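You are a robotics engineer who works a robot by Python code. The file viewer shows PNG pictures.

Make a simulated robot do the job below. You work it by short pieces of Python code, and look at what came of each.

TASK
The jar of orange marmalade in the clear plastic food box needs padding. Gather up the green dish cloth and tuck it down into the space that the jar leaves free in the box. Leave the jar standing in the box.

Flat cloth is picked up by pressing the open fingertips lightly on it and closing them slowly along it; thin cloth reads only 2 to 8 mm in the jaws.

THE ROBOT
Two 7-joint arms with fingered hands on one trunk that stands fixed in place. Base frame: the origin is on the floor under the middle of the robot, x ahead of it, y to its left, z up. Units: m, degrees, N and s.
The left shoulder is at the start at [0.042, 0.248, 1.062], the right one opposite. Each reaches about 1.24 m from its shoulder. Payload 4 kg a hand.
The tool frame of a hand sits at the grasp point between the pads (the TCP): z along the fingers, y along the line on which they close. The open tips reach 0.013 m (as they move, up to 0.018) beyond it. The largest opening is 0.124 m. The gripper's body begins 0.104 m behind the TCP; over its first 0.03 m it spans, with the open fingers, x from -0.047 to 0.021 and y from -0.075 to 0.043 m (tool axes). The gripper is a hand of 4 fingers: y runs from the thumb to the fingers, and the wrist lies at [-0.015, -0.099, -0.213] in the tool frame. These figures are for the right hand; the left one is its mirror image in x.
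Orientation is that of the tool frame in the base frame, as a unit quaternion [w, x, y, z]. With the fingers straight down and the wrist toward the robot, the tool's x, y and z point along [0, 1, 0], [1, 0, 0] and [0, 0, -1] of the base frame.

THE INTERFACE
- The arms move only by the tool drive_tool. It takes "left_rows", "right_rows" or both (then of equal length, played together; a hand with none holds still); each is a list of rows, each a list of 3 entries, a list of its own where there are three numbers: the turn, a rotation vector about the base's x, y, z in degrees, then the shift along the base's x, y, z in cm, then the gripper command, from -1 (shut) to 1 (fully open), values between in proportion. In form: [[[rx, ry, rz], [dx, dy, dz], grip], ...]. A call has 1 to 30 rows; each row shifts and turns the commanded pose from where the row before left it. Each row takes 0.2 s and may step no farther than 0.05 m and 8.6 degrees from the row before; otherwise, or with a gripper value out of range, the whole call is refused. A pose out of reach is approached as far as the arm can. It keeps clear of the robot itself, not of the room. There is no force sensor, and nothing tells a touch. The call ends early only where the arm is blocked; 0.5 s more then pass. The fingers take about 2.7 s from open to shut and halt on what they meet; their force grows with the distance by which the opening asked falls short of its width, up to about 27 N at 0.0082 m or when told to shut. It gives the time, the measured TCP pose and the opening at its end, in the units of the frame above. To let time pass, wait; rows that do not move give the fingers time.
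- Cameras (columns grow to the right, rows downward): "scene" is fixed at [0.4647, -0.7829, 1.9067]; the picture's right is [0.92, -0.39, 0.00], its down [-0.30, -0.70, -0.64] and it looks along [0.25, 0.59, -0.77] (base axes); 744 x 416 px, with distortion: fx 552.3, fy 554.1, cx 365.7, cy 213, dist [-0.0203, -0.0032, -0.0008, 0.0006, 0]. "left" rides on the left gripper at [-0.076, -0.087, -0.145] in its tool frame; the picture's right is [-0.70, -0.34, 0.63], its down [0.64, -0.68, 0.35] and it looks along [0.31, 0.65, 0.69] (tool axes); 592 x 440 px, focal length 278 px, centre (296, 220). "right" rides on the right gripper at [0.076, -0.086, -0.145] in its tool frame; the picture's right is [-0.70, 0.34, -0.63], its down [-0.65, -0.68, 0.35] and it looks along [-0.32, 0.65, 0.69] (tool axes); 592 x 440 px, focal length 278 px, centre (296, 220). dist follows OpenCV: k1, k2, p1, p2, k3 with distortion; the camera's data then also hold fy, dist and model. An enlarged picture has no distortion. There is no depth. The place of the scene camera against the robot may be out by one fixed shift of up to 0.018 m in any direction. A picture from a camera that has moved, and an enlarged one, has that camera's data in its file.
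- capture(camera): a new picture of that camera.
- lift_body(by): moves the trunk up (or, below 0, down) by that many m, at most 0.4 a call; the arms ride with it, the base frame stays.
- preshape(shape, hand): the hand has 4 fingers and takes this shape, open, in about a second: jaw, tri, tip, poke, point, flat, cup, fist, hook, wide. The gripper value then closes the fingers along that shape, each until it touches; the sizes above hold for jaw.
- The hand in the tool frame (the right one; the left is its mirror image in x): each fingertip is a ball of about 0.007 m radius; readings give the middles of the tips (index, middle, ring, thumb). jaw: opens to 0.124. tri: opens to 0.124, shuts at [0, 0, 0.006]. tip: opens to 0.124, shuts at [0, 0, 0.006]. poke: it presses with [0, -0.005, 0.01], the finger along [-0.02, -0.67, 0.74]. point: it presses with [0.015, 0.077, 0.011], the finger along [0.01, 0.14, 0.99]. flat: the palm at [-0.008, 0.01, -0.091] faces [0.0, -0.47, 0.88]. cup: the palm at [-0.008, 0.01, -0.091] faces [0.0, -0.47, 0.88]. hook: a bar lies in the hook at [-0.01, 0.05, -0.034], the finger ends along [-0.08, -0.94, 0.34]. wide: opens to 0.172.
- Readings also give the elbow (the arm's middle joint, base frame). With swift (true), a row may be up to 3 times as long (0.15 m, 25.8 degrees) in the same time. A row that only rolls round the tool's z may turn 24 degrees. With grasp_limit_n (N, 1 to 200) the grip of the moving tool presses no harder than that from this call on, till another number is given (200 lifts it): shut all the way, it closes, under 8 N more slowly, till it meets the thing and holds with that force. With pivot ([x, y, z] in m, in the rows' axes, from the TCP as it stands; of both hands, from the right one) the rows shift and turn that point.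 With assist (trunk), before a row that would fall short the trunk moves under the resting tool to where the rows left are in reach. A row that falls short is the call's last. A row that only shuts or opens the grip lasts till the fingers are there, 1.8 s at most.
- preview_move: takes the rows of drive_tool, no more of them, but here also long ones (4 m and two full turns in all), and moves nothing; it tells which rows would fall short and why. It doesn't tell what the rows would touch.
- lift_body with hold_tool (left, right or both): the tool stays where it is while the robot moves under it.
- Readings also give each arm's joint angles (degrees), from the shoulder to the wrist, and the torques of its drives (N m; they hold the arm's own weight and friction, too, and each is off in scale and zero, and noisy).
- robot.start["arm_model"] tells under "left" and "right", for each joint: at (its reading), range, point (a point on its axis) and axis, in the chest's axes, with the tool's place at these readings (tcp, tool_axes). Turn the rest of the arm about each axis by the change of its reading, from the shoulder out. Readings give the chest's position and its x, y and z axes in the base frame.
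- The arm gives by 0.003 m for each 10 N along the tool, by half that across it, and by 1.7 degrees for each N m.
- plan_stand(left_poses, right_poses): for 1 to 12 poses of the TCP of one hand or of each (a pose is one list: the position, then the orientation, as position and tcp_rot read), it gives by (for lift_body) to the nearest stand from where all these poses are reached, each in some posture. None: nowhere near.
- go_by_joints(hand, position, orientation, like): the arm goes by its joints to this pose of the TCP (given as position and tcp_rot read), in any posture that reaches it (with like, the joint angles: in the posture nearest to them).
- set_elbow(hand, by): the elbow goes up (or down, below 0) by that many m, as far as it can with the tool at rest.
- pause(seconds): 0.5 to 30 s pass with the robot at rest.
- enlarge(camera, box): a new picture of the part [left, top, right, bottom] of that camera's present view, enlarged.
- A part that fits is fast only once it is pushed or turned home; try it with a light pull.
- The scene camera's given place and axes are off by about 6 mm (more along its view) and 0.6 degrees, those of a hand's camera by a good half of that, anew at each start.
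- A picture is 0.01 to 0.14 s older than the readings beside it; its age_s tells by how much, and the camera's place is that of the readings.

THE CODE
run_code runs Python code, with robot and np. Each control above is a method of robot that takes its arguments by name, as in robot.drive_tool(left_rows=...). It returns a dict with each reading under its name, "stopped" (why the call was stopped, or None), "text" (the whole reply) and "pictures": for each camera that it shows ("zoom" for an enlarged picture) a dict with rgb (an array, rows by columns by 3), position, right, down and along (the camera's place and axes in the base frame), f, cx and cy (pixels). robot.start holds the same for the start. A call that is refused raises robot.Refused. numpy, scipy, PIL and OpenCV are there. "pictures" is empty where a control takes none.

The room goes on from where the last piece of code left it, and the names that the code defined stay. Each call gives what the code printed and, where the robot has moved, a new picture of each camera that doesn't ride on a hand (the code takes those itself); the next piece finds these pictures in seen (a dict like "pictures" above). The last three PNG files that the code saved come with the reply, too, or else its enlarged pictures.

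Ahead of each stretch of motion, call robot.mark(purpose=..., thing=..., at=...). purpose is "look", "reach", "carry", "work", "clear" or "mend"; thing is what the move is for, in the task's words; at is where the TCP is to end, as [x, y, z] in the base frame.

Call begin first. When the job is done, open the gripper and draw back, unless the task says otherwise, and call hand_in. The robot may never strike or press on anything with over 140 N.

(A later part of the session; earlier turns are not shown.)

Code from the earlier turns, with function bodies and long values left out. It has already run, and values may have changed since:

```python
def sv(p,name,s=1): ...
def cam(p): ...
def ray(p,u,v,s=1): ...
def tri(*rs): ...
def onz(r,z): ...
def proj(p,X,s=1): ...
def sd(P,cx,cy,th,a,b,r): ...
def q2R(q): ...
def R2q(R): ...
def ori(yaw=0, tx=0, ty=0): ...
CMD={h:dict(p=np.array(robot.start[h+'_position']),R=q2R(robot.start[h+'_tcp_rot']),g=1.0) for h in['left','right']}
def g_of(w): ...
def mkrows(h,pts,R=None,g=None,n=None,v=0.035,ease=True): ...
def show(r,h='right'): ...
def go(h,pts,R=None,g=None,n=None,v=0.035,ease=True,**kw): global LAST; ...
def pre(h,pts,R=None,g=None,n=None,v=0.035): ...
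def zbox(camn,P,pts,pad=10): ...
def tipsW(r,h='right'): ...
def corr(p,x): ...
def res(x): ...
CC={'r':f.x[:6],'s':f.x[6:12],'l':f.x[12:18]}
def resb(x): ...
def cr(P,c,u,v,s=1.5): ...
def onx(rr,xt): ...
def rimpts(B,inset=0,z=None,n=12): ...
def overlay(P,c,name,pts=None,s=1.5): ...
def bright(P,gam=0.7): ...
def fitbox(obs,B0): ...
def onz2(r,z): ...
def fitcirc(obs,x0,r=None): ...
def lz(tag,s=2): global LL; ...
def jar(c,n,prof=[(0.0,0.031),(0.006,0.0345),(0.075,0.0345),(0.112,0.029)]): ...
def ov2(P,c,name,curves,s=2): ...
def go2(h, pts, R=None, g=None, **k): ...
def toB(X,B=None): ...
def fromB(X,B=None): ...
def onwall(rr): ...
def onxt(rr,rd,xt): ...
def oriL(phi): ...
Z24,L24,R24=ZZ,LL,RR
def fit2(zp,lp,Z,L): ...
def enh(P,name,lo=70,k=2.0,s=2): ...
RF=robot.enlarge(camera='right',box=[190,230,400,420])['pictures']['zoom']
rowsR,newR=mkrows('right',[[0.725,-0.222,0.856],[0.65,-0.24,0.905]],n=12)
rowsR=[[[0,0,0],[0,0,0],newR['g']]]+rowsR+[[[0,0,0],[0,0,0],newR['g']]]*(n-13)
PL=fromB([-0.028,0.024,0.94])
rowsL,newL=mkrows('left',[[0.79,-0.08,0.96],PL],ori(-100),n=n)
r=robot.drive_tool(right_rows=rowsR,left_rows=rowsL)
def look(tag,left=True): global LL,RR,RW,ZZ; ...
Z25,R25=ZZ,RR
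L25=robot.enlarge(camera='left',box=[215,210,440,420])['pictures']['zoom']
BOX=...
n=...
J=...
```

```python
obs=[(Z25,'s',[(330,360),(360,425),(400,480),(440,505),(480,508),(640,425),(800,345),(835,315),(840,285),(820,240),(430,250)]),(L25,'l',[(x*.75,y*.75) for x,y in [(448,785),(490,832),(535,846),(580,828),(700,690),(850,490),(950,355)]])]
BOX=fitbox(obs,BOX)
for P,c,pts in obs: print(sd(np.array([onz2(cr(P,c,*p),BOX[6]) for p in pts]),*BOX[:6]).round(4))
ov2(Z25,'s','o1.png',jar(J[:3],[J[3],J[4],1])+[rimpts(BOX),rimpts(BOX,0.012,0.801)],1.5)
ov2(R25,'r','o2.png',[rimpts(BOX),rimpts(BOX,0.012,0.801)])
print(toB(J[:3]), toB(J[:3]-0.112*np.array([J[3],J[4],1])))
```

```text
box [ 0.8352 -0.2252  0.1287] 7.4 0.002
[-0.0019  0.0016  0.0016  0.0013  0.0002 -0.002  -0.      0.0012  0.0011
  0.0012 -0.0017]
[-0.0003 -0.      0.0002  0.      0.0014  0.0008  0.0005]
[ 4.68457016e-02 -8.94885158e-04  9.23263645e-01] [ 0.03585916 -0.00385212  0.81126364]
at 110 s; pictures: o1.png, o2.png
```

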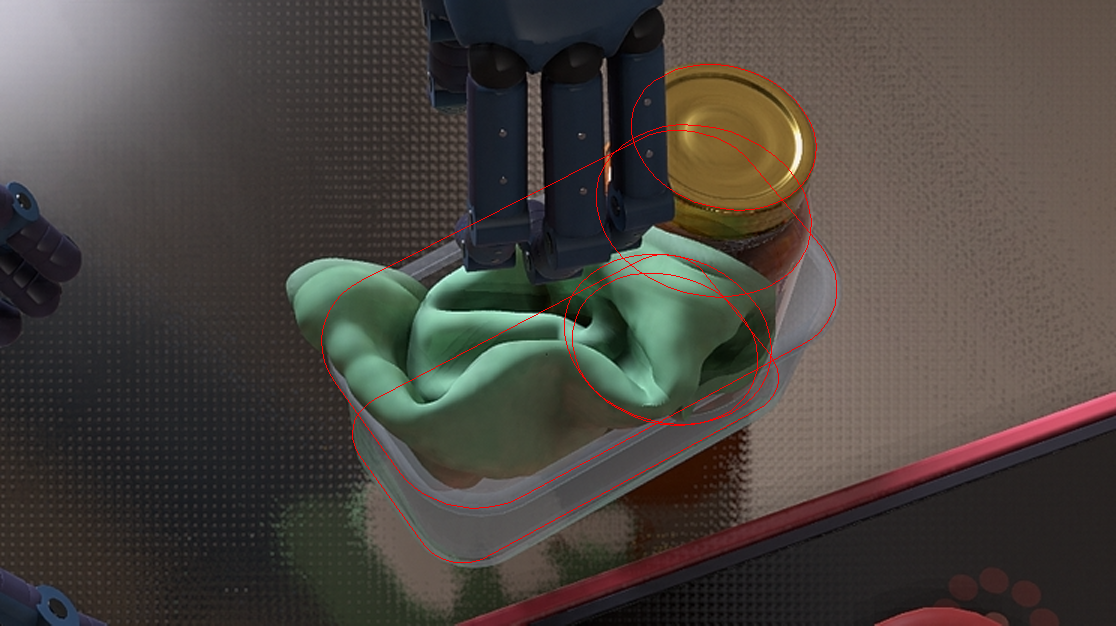

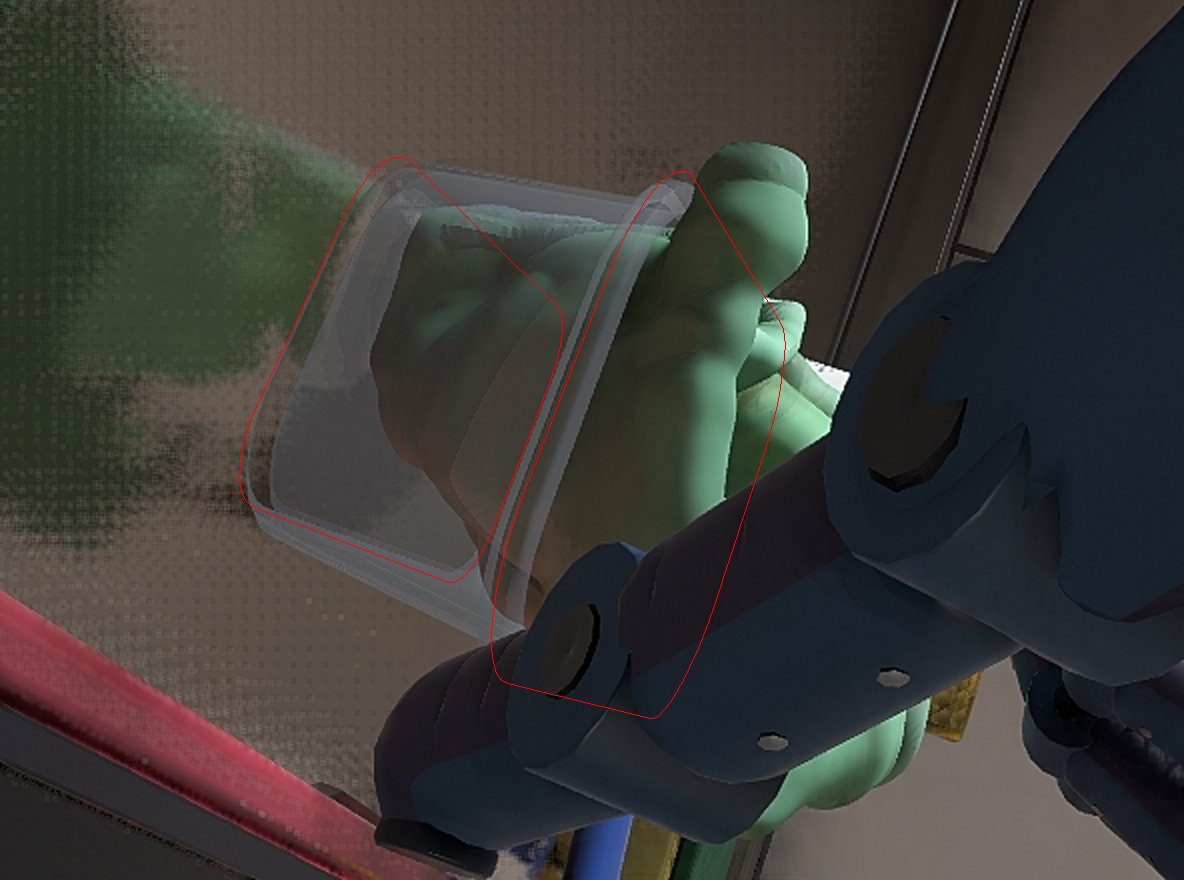

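```python
th=np.degrees(BOX[2])
PA=fromB([0.0,-0.053,0.891])
robot.mark(purpose='reach',thing='green dish cloth',at=PA.round(3).tolist())
r=go('left',[fromB([-0.024,-0.035,0.94]),fromB([-0.003,-0.053,0.925]),PA],ori(-90+th),v=0.02)
print([toB(t).round(3) for t in tipsW(r,'left')])
look(26)
```

```text
left t 111.9 stopped None pos [0.8417, -0.276, 0.893] cmd [ 0.842  -0.2777  0.891 ] rot err [0.1 0.1 0.1] w 0.0399
  tips [[-0.0085, 0.0269, 0.0052], [0.0088, 0.0271, 0.005], [0.0254, 0.0286, -0.0005], [0.0002, -0.0277, 0.0065]]
  q [93.6, -0.3, -73.6, 60.1, 92.5, -67.5, -25.7] tau [50.61, -3.2, 15.65, 3.65, -0.06, 1.0, -0.34] elbow [0.5569, 0.211, 1.027]
[array([-0.009, -0.078,  0.888]), array([ 0.009, -0.078,  0.888]), array([ 0.025, -0.08 ,  0.893]), array([ 0.   , -0.024,  0.887])]
at 112 s; pictures: scene, z26.png, r26.png, l26.png
```

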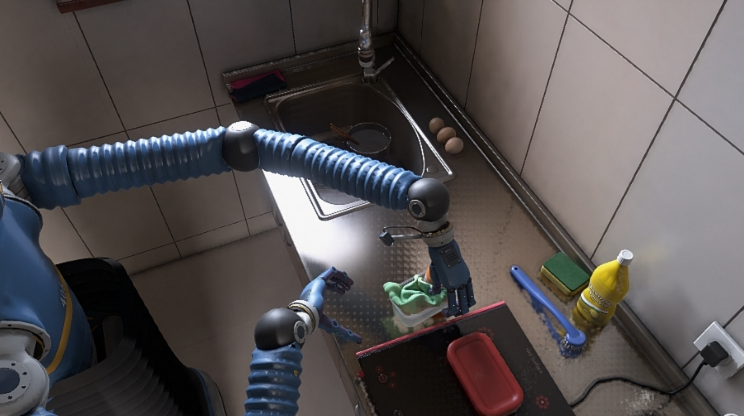

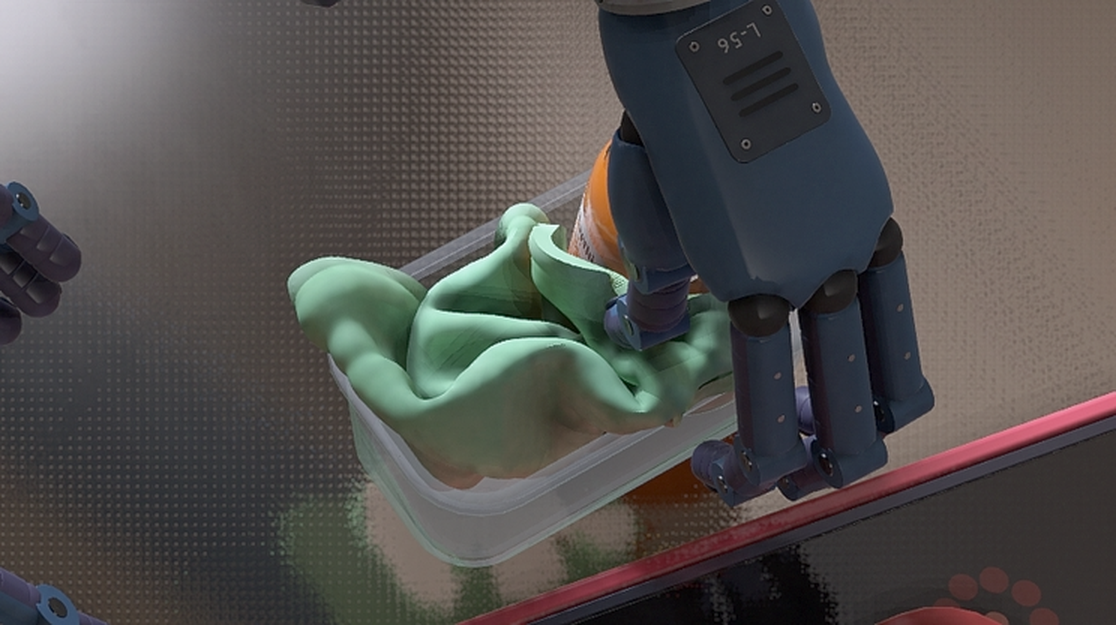

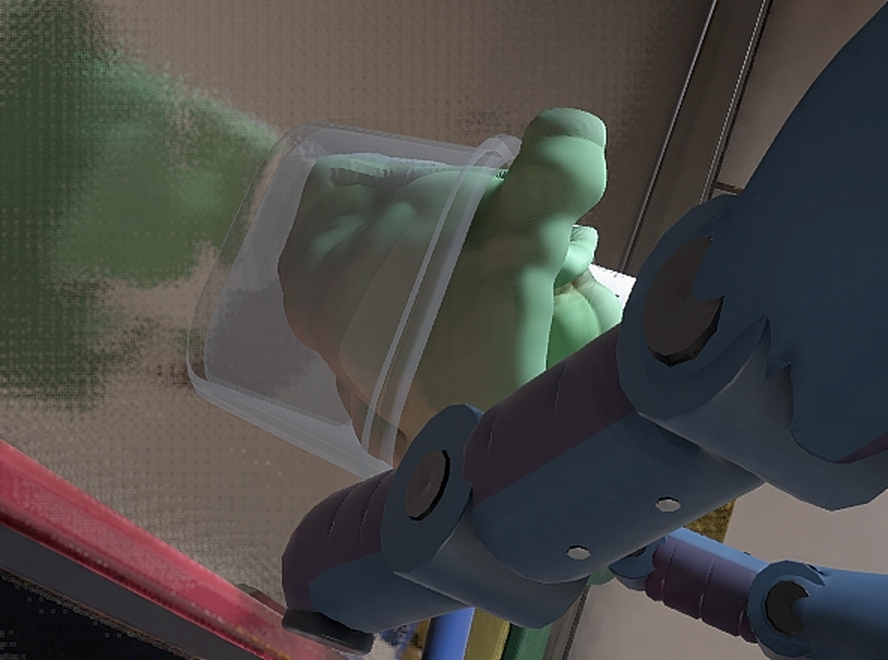

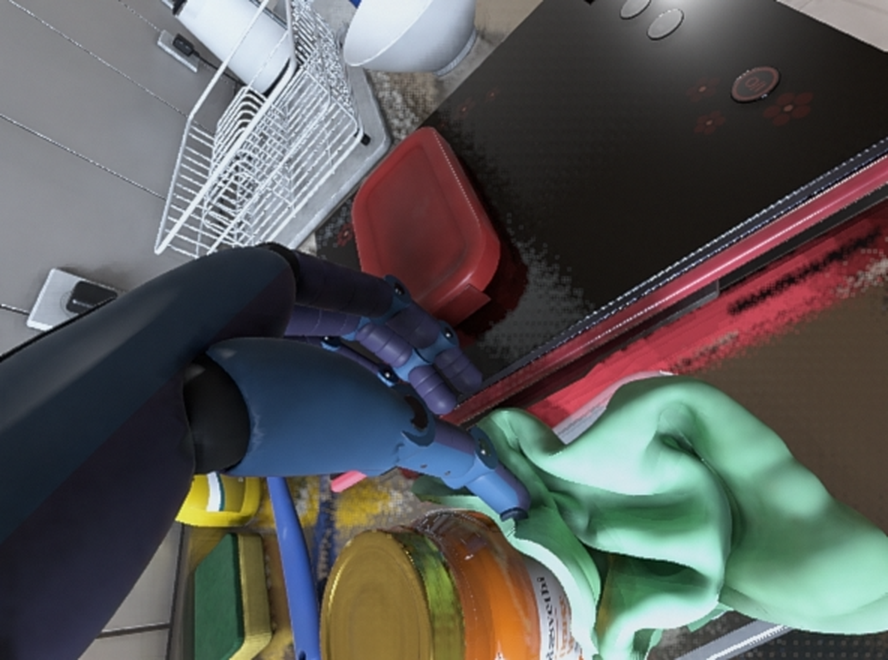

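```python
r=go2('left',[fromB([0.0,-0.053,0.879])],g=-1,n=3)
r=robot.pause(seconds=2.0);show(r,'left')
print([toB(t).round(3) for t in tipsW(r,'left')])
look(27)
```

```text
left t 113.0 stopped None pos [0.8417, -0.2768, 0.8826] cmd [ 0.842  -0.2777  0.879 ] rot err [0.4 0.1 0.2] w 0.0194
  tips [[-0.0074, 0.013, 0.0051], [0.0088, 0.0125, 0.0054], [0.0248, 0.013, 0.0001], [0.0003, -0.0207, 0.0067]]
  q [93.0, -0.4, -73.7, 59.9, 92.0, -67.3, -26.0] tau [47.45, -4.59, 12.68, 5.29, 0.06, 1.18, -0.16] elbow [0.561, 0.2082, 1.0167]
left t 115.3 stopped None pos [0.8417, -0.2771, 0.8803] cmd [ 0.842  -0.2777  0.879 ] rot err [0.3 0.  0.2] w 0.0014
  tips [[-0.0087, 0.001, 0.0056], [0.0071, -0.0006, 0.0058], [0.025, -0.0001, -0.0002], [-0.0001, -0.0155, 0.0067]]
  q [92.8, -0.3, -73.7, 60.1, 92.0, -67.1, -26.0] tau [51.27, -3.65, 15.51, 3.86, 0.25, 1.23, -0.08] elbow [0.5567, 0.208, 1.0204]
[array([-0.009, -0.053,  0.875]), array([ 0.007, -0.052,  0.875]), array([ 0.025, -0.052,  0.881]), array([-0.   , -0.037,  0.874])]
at 115 s; pictures: scene, z27.png, r27.png, l27.png
```

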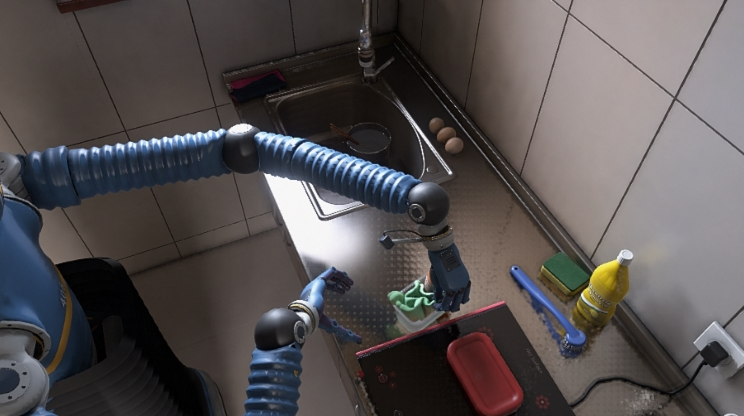

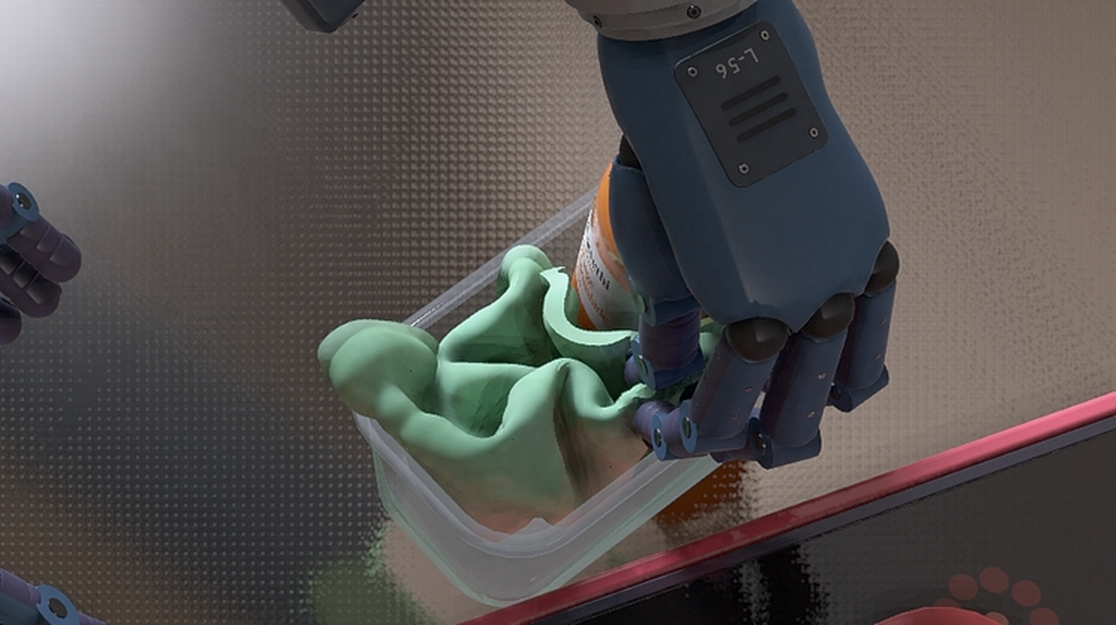

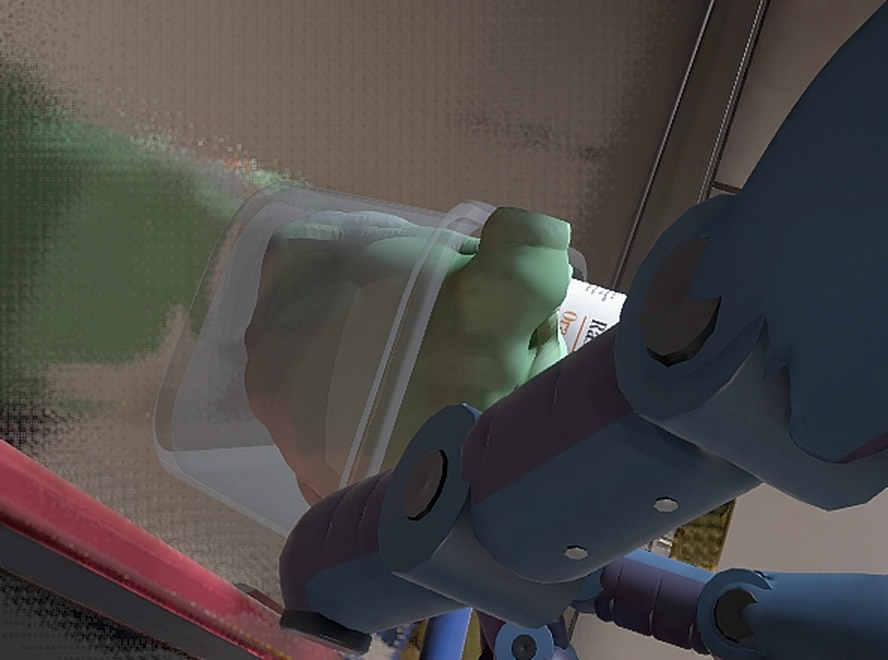

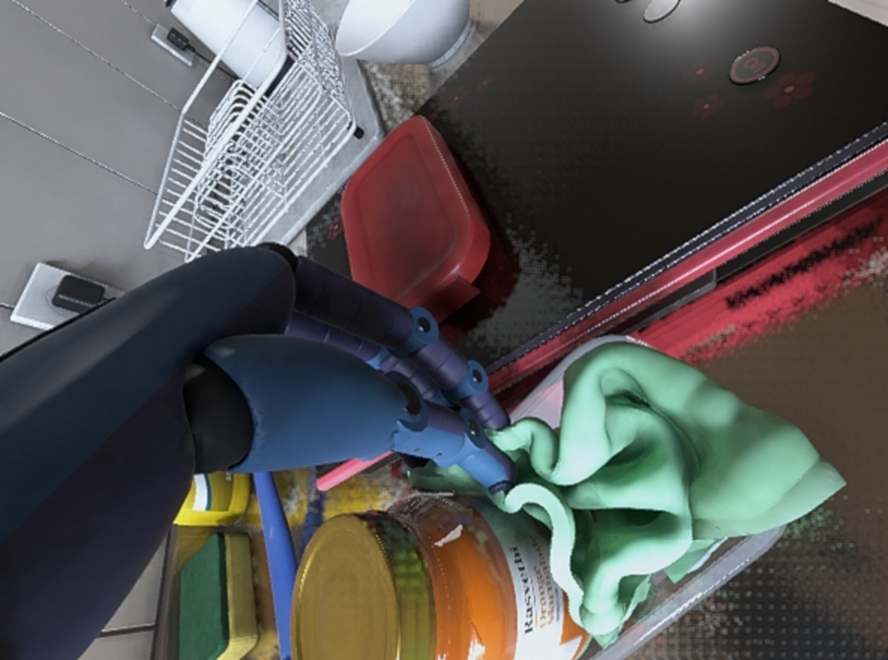

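```python
Z27=ZZ;L27=robot.enlarge(camera='left',box=[180,200,570,440])['pictures']['zoom'];R27=RR
BOXp=BOX.copy()
BOX=fitbox([(Z27,'s',[(355,415),(385,470),(440,530),(475,552),(515,555),(600,503),(660,458),(450,290),(590,193)])],BOX)
Lw=LL
J=fitcirc([(Lw,'l',[(345,513),(385,560),(398,630),(291,620),(303,555),(396,655)])],[.88,-.22,.923,0,0,.029],r=0.029);print(toB(J[:3]))
ov2(Z27,'s','o1.png',[rimpts(BOX),rimpts(BOX,0.012,0.801)],1.5)
ov2(L27,'l','o2.png',jar(J[:3],[J[3],J[4],1])+[rimpts(BOX),rimpts(BOX,0.012,0.801)])
ov2(R27,'r','o3.png',[rimpts(BOX),rimpts(BOX,0.012,0.801)],1.5)
print([toB(t).round(3) for t in tipsW(r,'left')])
```

```text
box [ 0.8343 -0.2383  0.2242] 12.8 0.0028
[ 0.8746 -0.2234  0.9303  0.1374  0.0284  0.029 ] 0.0003
[0.04263073 0.0055881  0.93027841]
[array([-0.01 , -0.04 ,  0.875]), array([ 0.006, -0.04 ,  0.875]), array([ 0.024, -0.042,  0.881]), array([-0.   , -0.024,  0.874])]
at 115 s; pictures: o1.png, o2.png, o3.png
```

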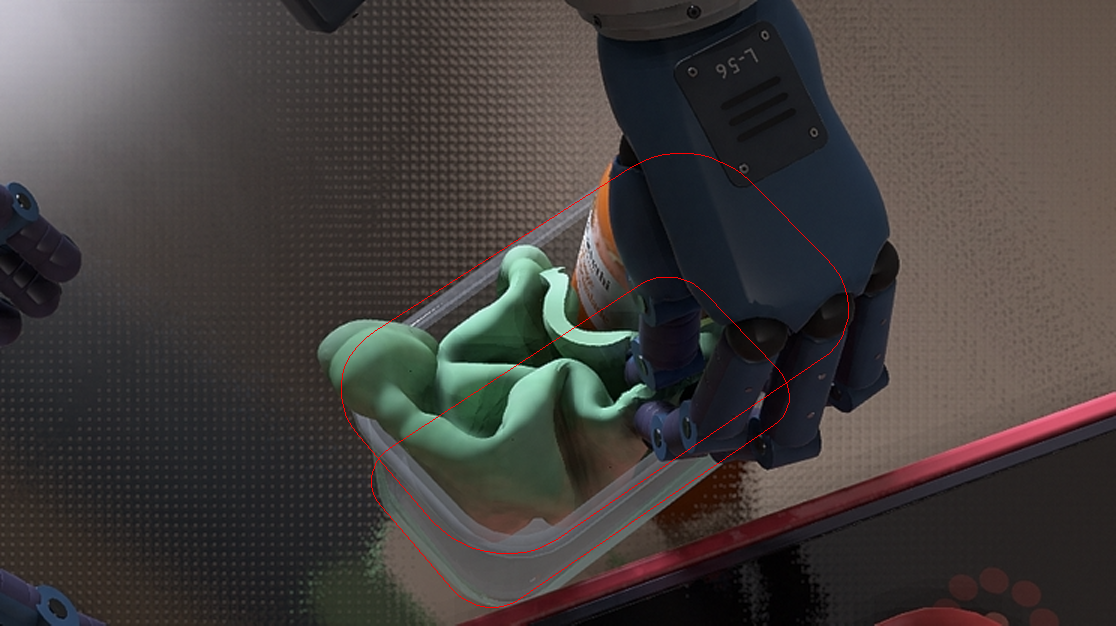

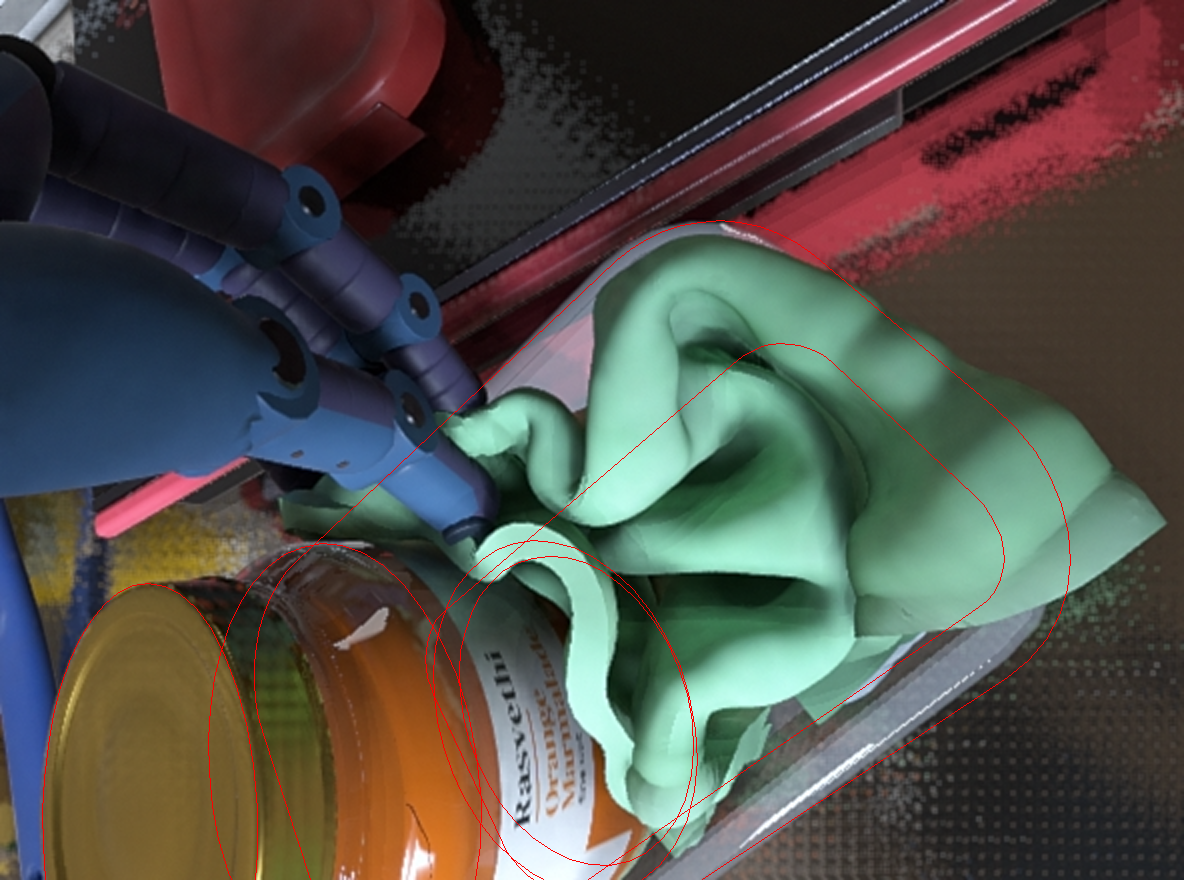

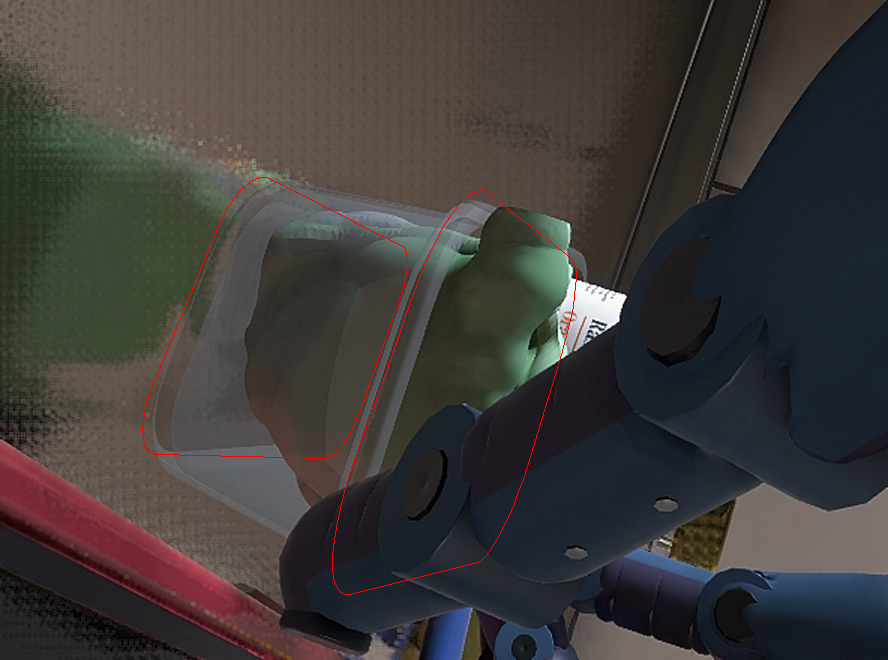

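```python
robot.mark(purpose='mend',thing='green dish cloth',at=fromB([-0.07,0.005,0.90]).round(3).tolist())
r=go('left',[fromB([-0.015,-0.032,0.895]),fromB([-0.055,-0.005,0.90])],v=0.012)
def look(tag):
    global RR,ZZ,LL,RW
    ZZ=robot.enlarge(camera='scene',box=[372,245,472,335])['pictures']['zoom']; ov2(bright(ZZ,0.8),'s',f'z{tag}.png',[rimpts(BOX)],1.5)
    RW=robot.capture(camera='right')['pictures']['right']
    RR=zbox('right',corr(RW,CC['r']),[fromB([x,y,z]) for x in(-0.085,0.085) for y in(-0.05,0.05) for z in(0.8,0.93)],3);sv(bright(RR,0.85),f'r{tag}.png',1.5)
    LL=robot.enlarge(camera='left',box=[150,190,490,440])['pictures']['zoom']; sv(LL,f'l{tag}.png',2)
look(28)
```

```text
left t 117.7 stopped None pos [0.7825, -0.2545, 0.9019] cmd [ 0.7817 -0.2554  0.9   ] rot err [0.1 0.1 0.1] w 0.0009
  tips [[-0.0087, 0.001, 0.0056], [0.0071, -0.0006, 0.0058], [0.025, -0.0001, -0.0002], [-0.0001, -0.0155, 0.0067]]
  q [93.7, 6.0, -75.1, 74.6, 91.1, -66.5, -16.6] tau [46.88, -2.12, 16.66, 3.57, 0.12, 0.63, -0.23] elbow [0.561, 0.2669, 1.0249]
at 118 s; pictures: scene, z28.png, r28.png, l28.png
```

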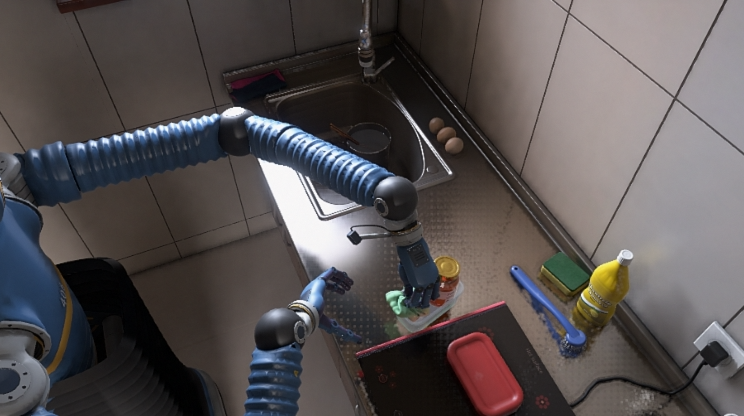

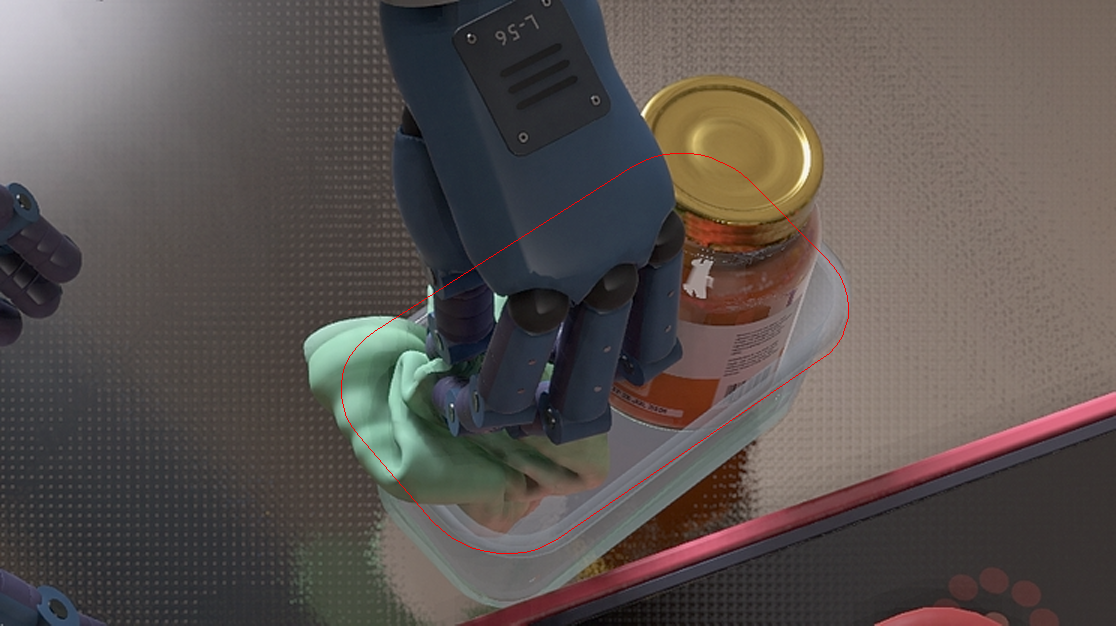

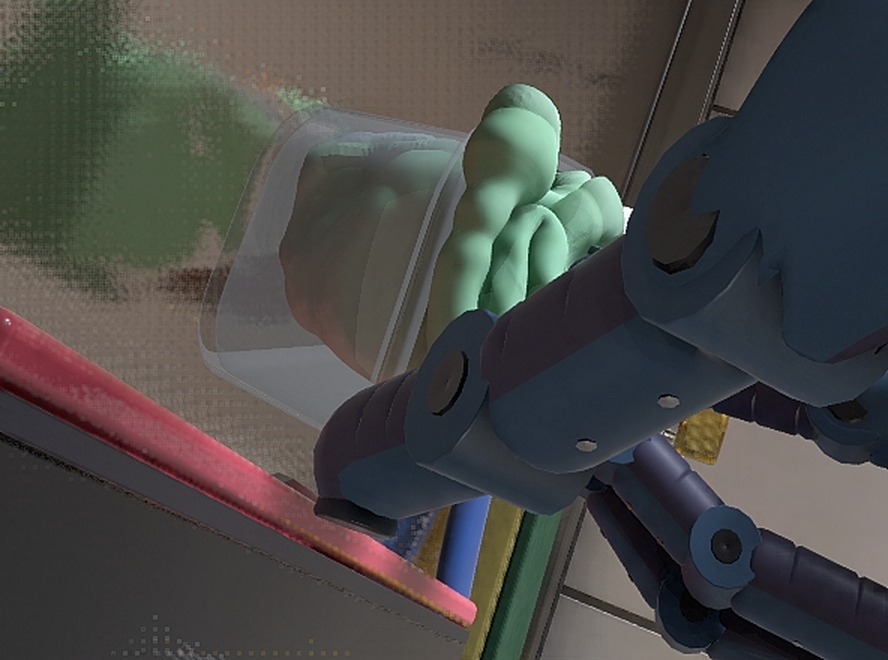

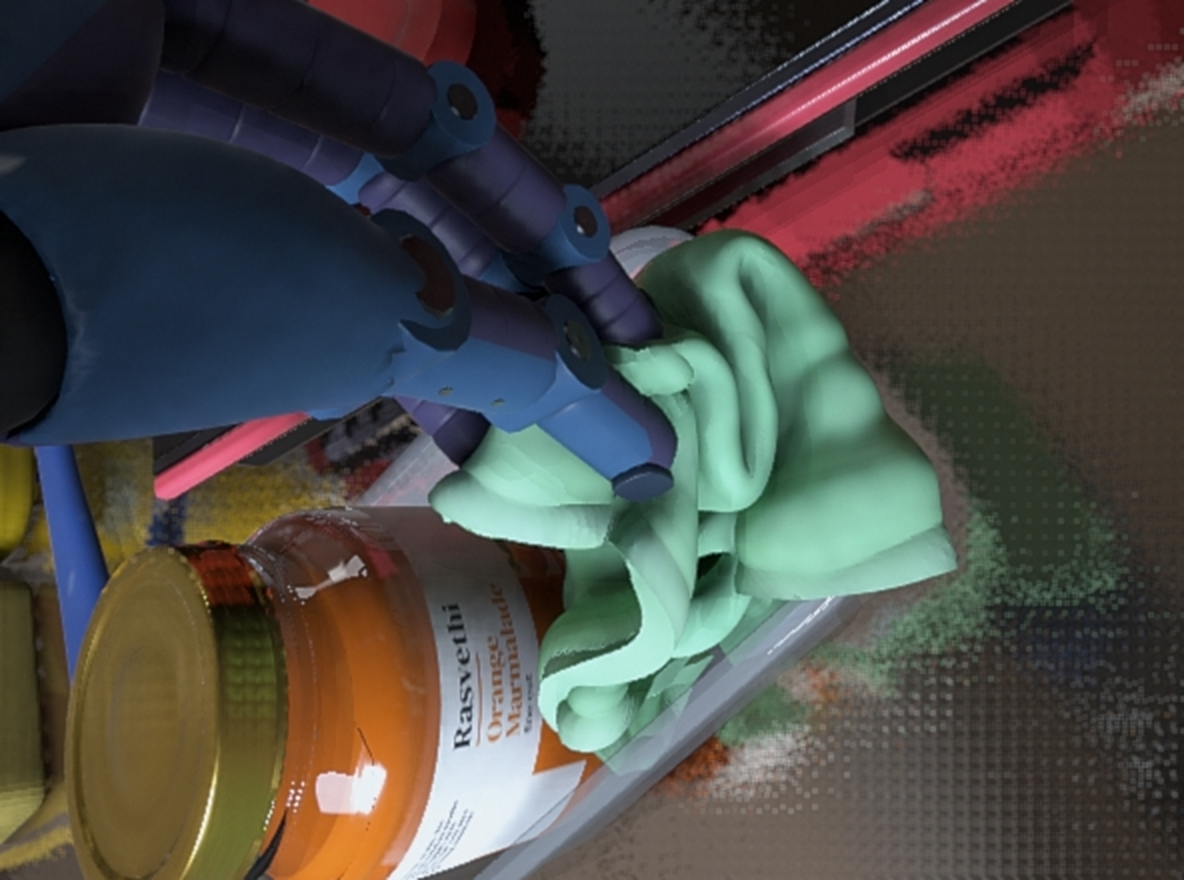

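```python
Z28,L28=ZZ,LL
J=fitcirc([(Z28,'s',[(720,74),(823,158),(750,222),(660,95),(800,103),(803,205),(695,212)]),(L28,'l',[(x*.75,y*.75) for x,y in [(160,547),(200,585),(218,690),(66,745),(85,625),(120,565),(200,810),(80,850)]])],[.88,-.22,.923,0,0,.029]);print(toB(J[:3]))
BOX=fitbox([(Z28,'s',[(440,530),(475,552),(515,555),(600,503),(700,437),(825,352),(848,315),(840,270),(822,243),(420,312)]),(L28,'l',[(x*.75,y*.75) for x,y in [(640,227),(690,228),(700,735),(560,855)]])],BOX)
print(toB(J[:3]), toB(J[:3]-0.112*np.array([J[3],J[4],1])))
ov2(Z28,'s','o1.png',jar(J[:3],[J[3],J[4],1])+[rimpts(BOX),rimpts(BOX,0.012,0.801)],1.5)
ZF=robot.enlarge(camera='scene',box=[405,275,470,325])['pictures']['zoom'];enh(ZF,'o2.png',30,1.7)
LF=robot.enlarge(camera='left',box=[270,340,390,440])['pictures']['zoom'];enh(LF,'o3.png',20,1.2)
```

```text
[ 0.8822 -0.2256  0.9243  0.0815  0.0181  0.0287] 0.001
[0.04957118 0.00173065 0.92434517]
box [ 0.8347 -0.2372  0.2501] 14.3 0.0031
[ 4.88952644e-02 -5.23495494e-04  9.24345172e-01] [ 3.95430582e-02 -2.31697367e-04  8.12345172e-01]
at 118 s; pictures: o1.png, o2.png, o3.png
```

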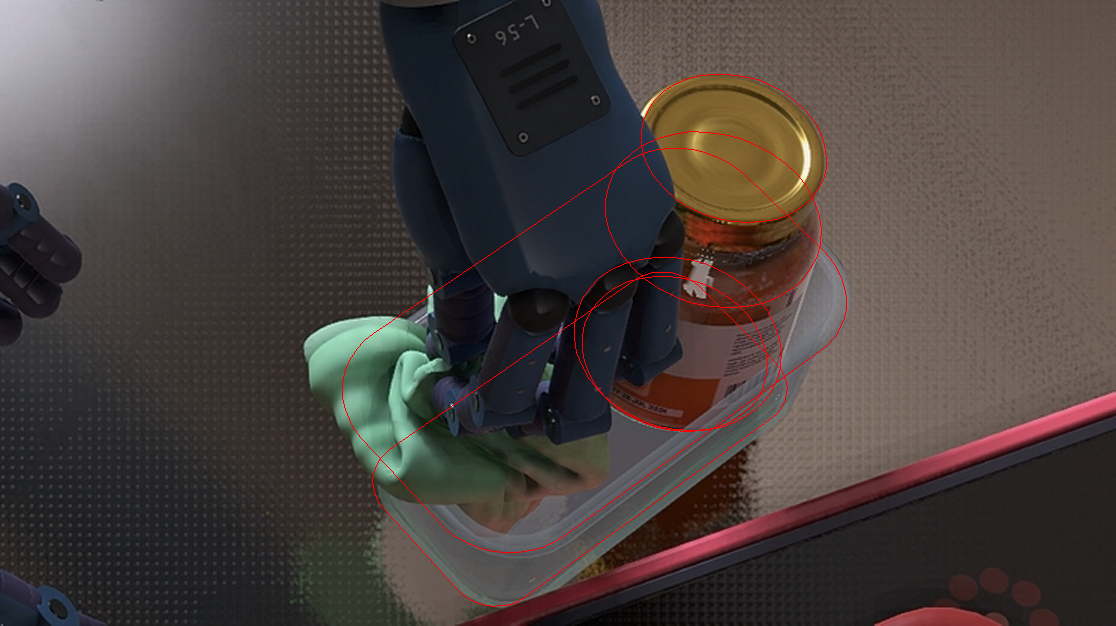

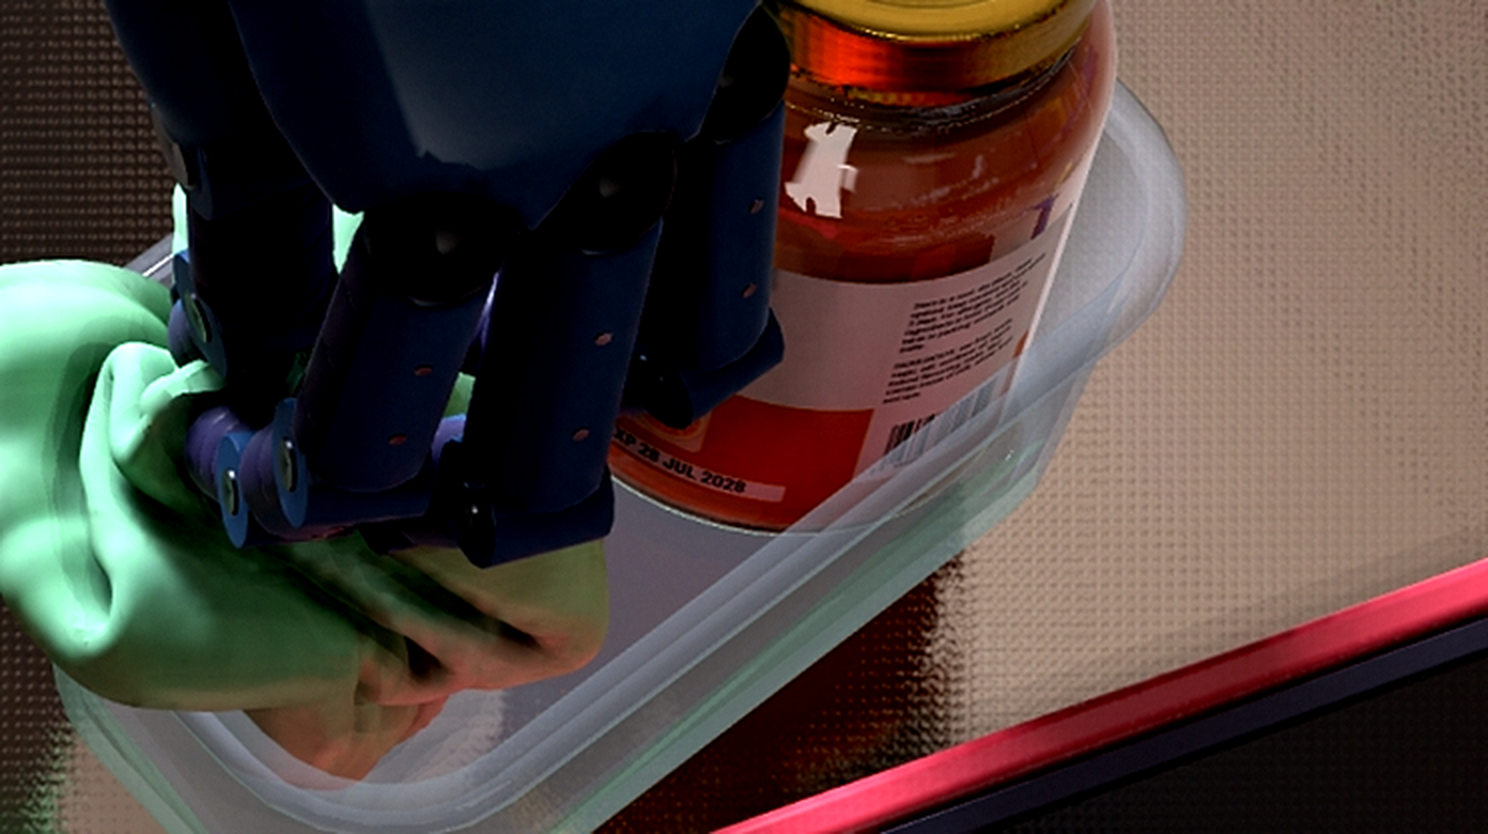

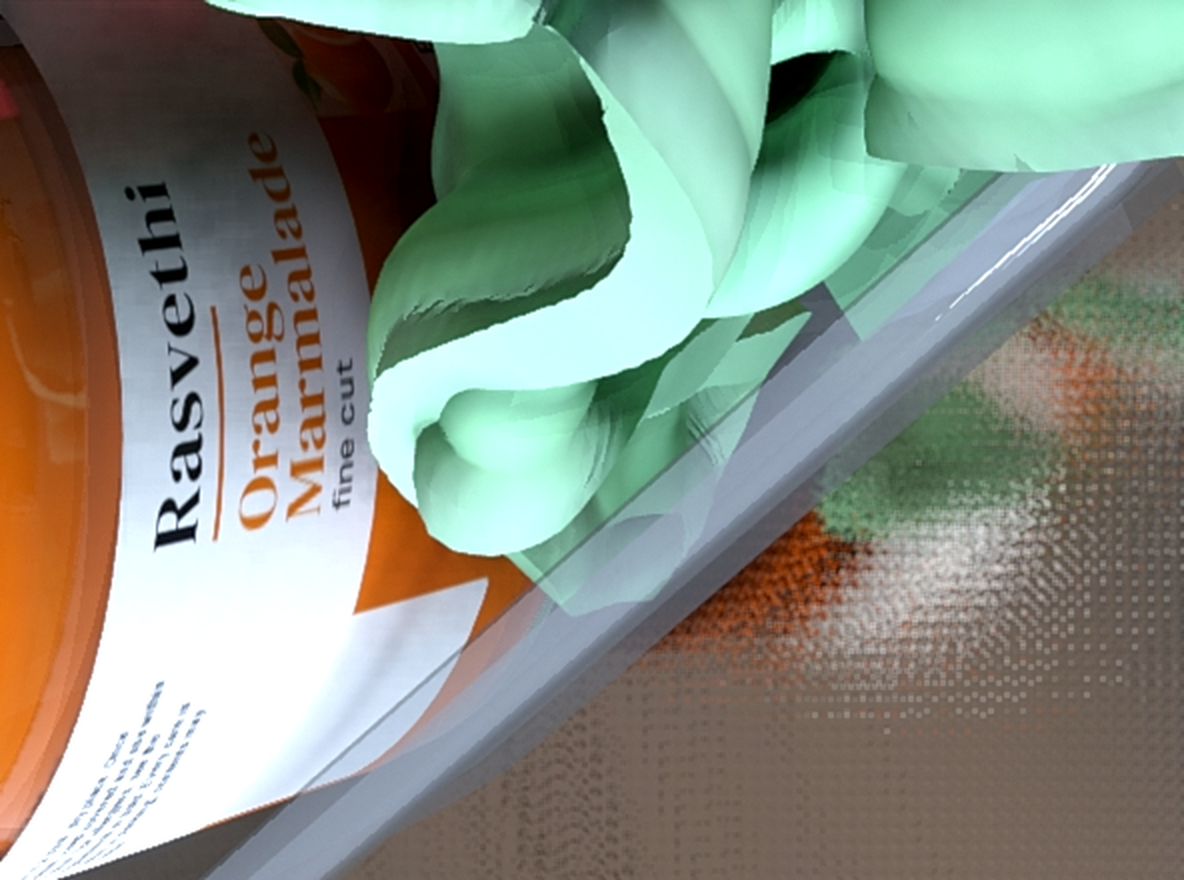

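```python
r=go('left',[fromB([-0.078,0.003,0.92])],v=0.008)
look(29)
```

```text
left t 119.5 stopped None pos [0.758, -0.2536, 0.921] cmd [ 0.7584 -0.2536  0.92  ] rot err [0.1 0.1 0.1] w 0.0009
  tips [[-0.0087, 0.001, 0.0056], [0.0071, -0.0006, 0.0058], [0.025, -0.0001, -0.0002], [-0.0001, -0.0155, 0.0067]]
  q [94.6, 7.1, -74.6, 78.7, 90.6, -67.4, -13.1] tau [48.87, -1.5, 18.58, 2.82, -0.26, 0.77, 0.01] elbow [0.5612, 0.2812, 1.0342]
at 120 s; pictures: scene, z29.png, r29.png, l29.png
```

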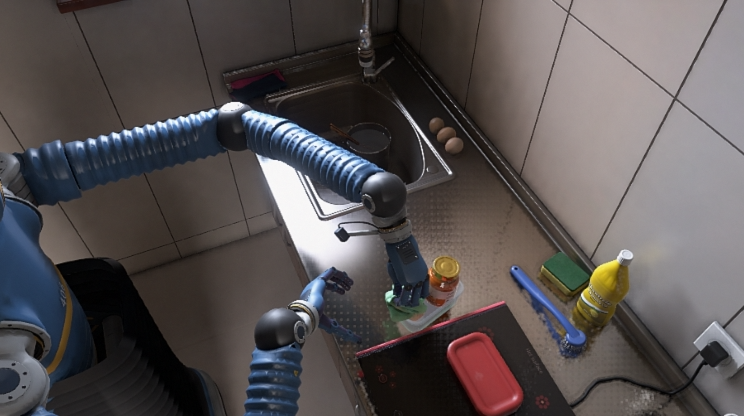

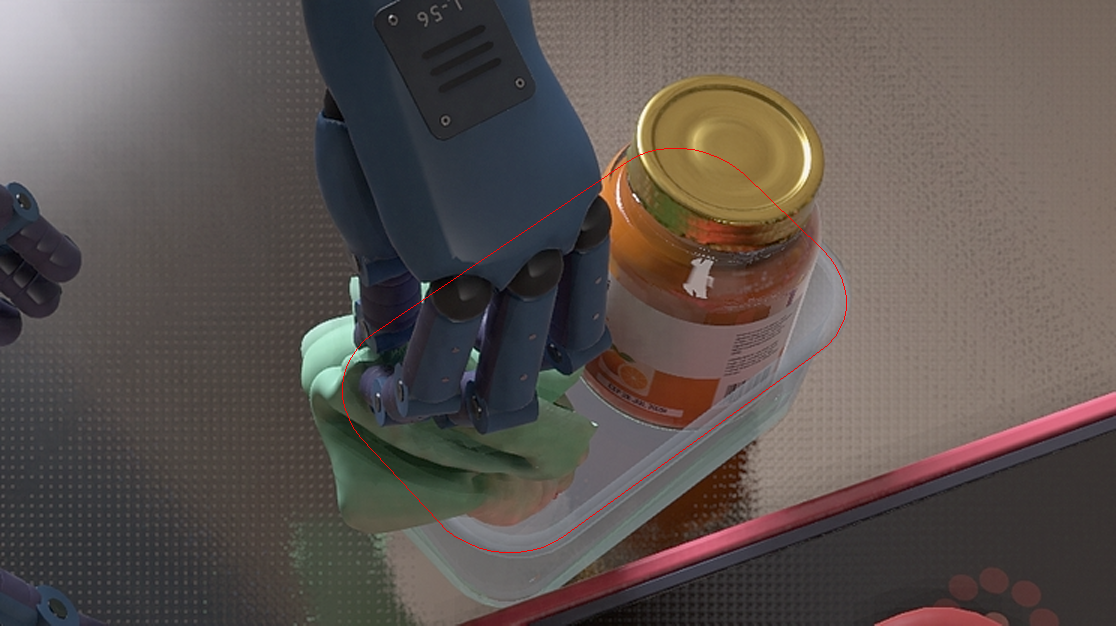

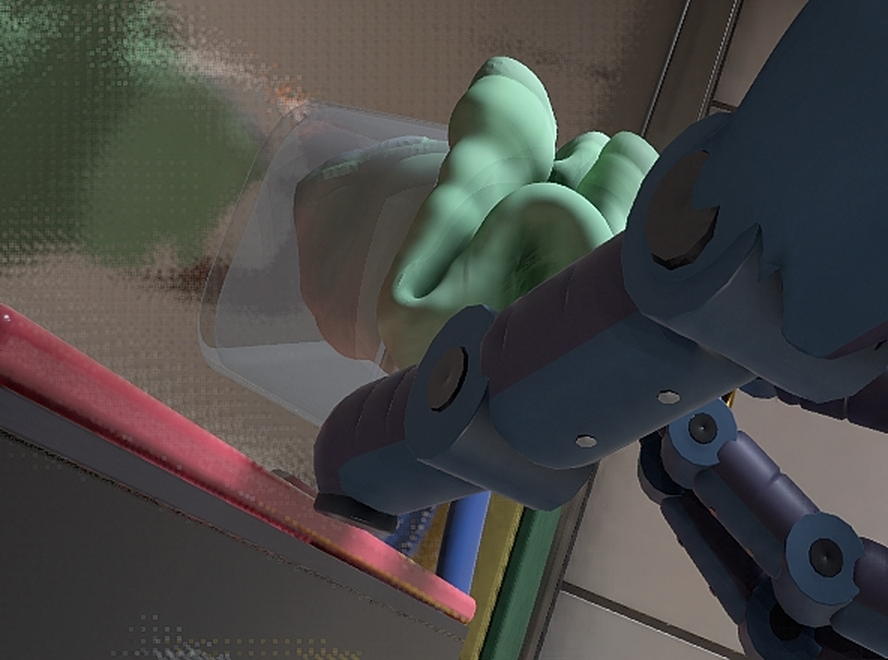

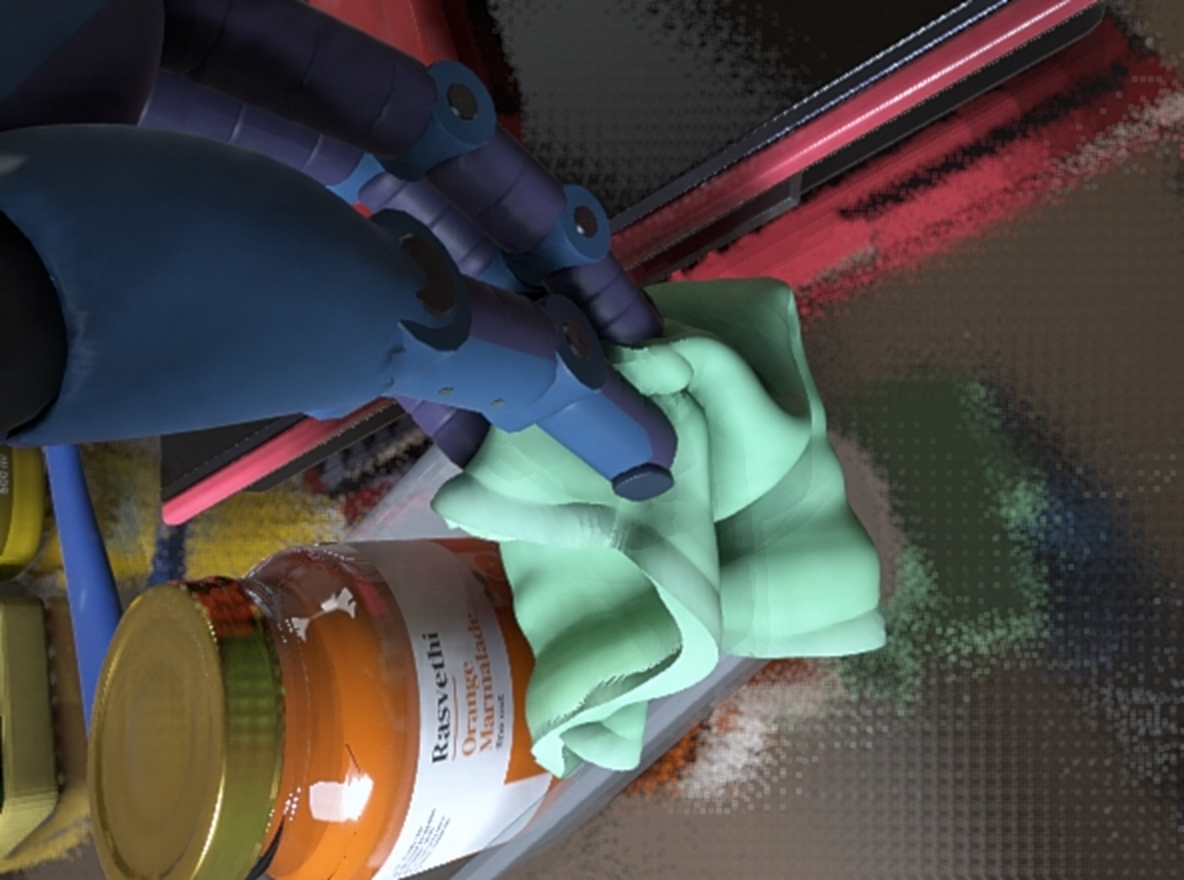

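```python
Z29,L29=ZZ,LL
LF=robot.enlarge(camera='left',box=[260,350,380,440])['pictures']['zoom']
pts=np.array([fromB([0.017,0.036,0.829]),fromB([0.012,0.035,0.816])])
LFe=dict(LF);LFe['rgb']=np.clip((LF['rgb'].astype(float)-20)*1.15,0,255).astype(np.uint8)
sv(LFe,'o1.png',2)
ov2(LFe,'l','o2.png',jar(J[:3],[J[3],J[4],1])+[rimpts(BOX),rimpts(BOX,0.012,0.801),pts])
RF=robot.enlarge(camera='right',box=[180,290,300,400])['pictures']['zoom'];enh(RF,'o3.png',30,2.2)
```

```text
at 120 s; pictures: o1.png, o2.png, o3.png
```

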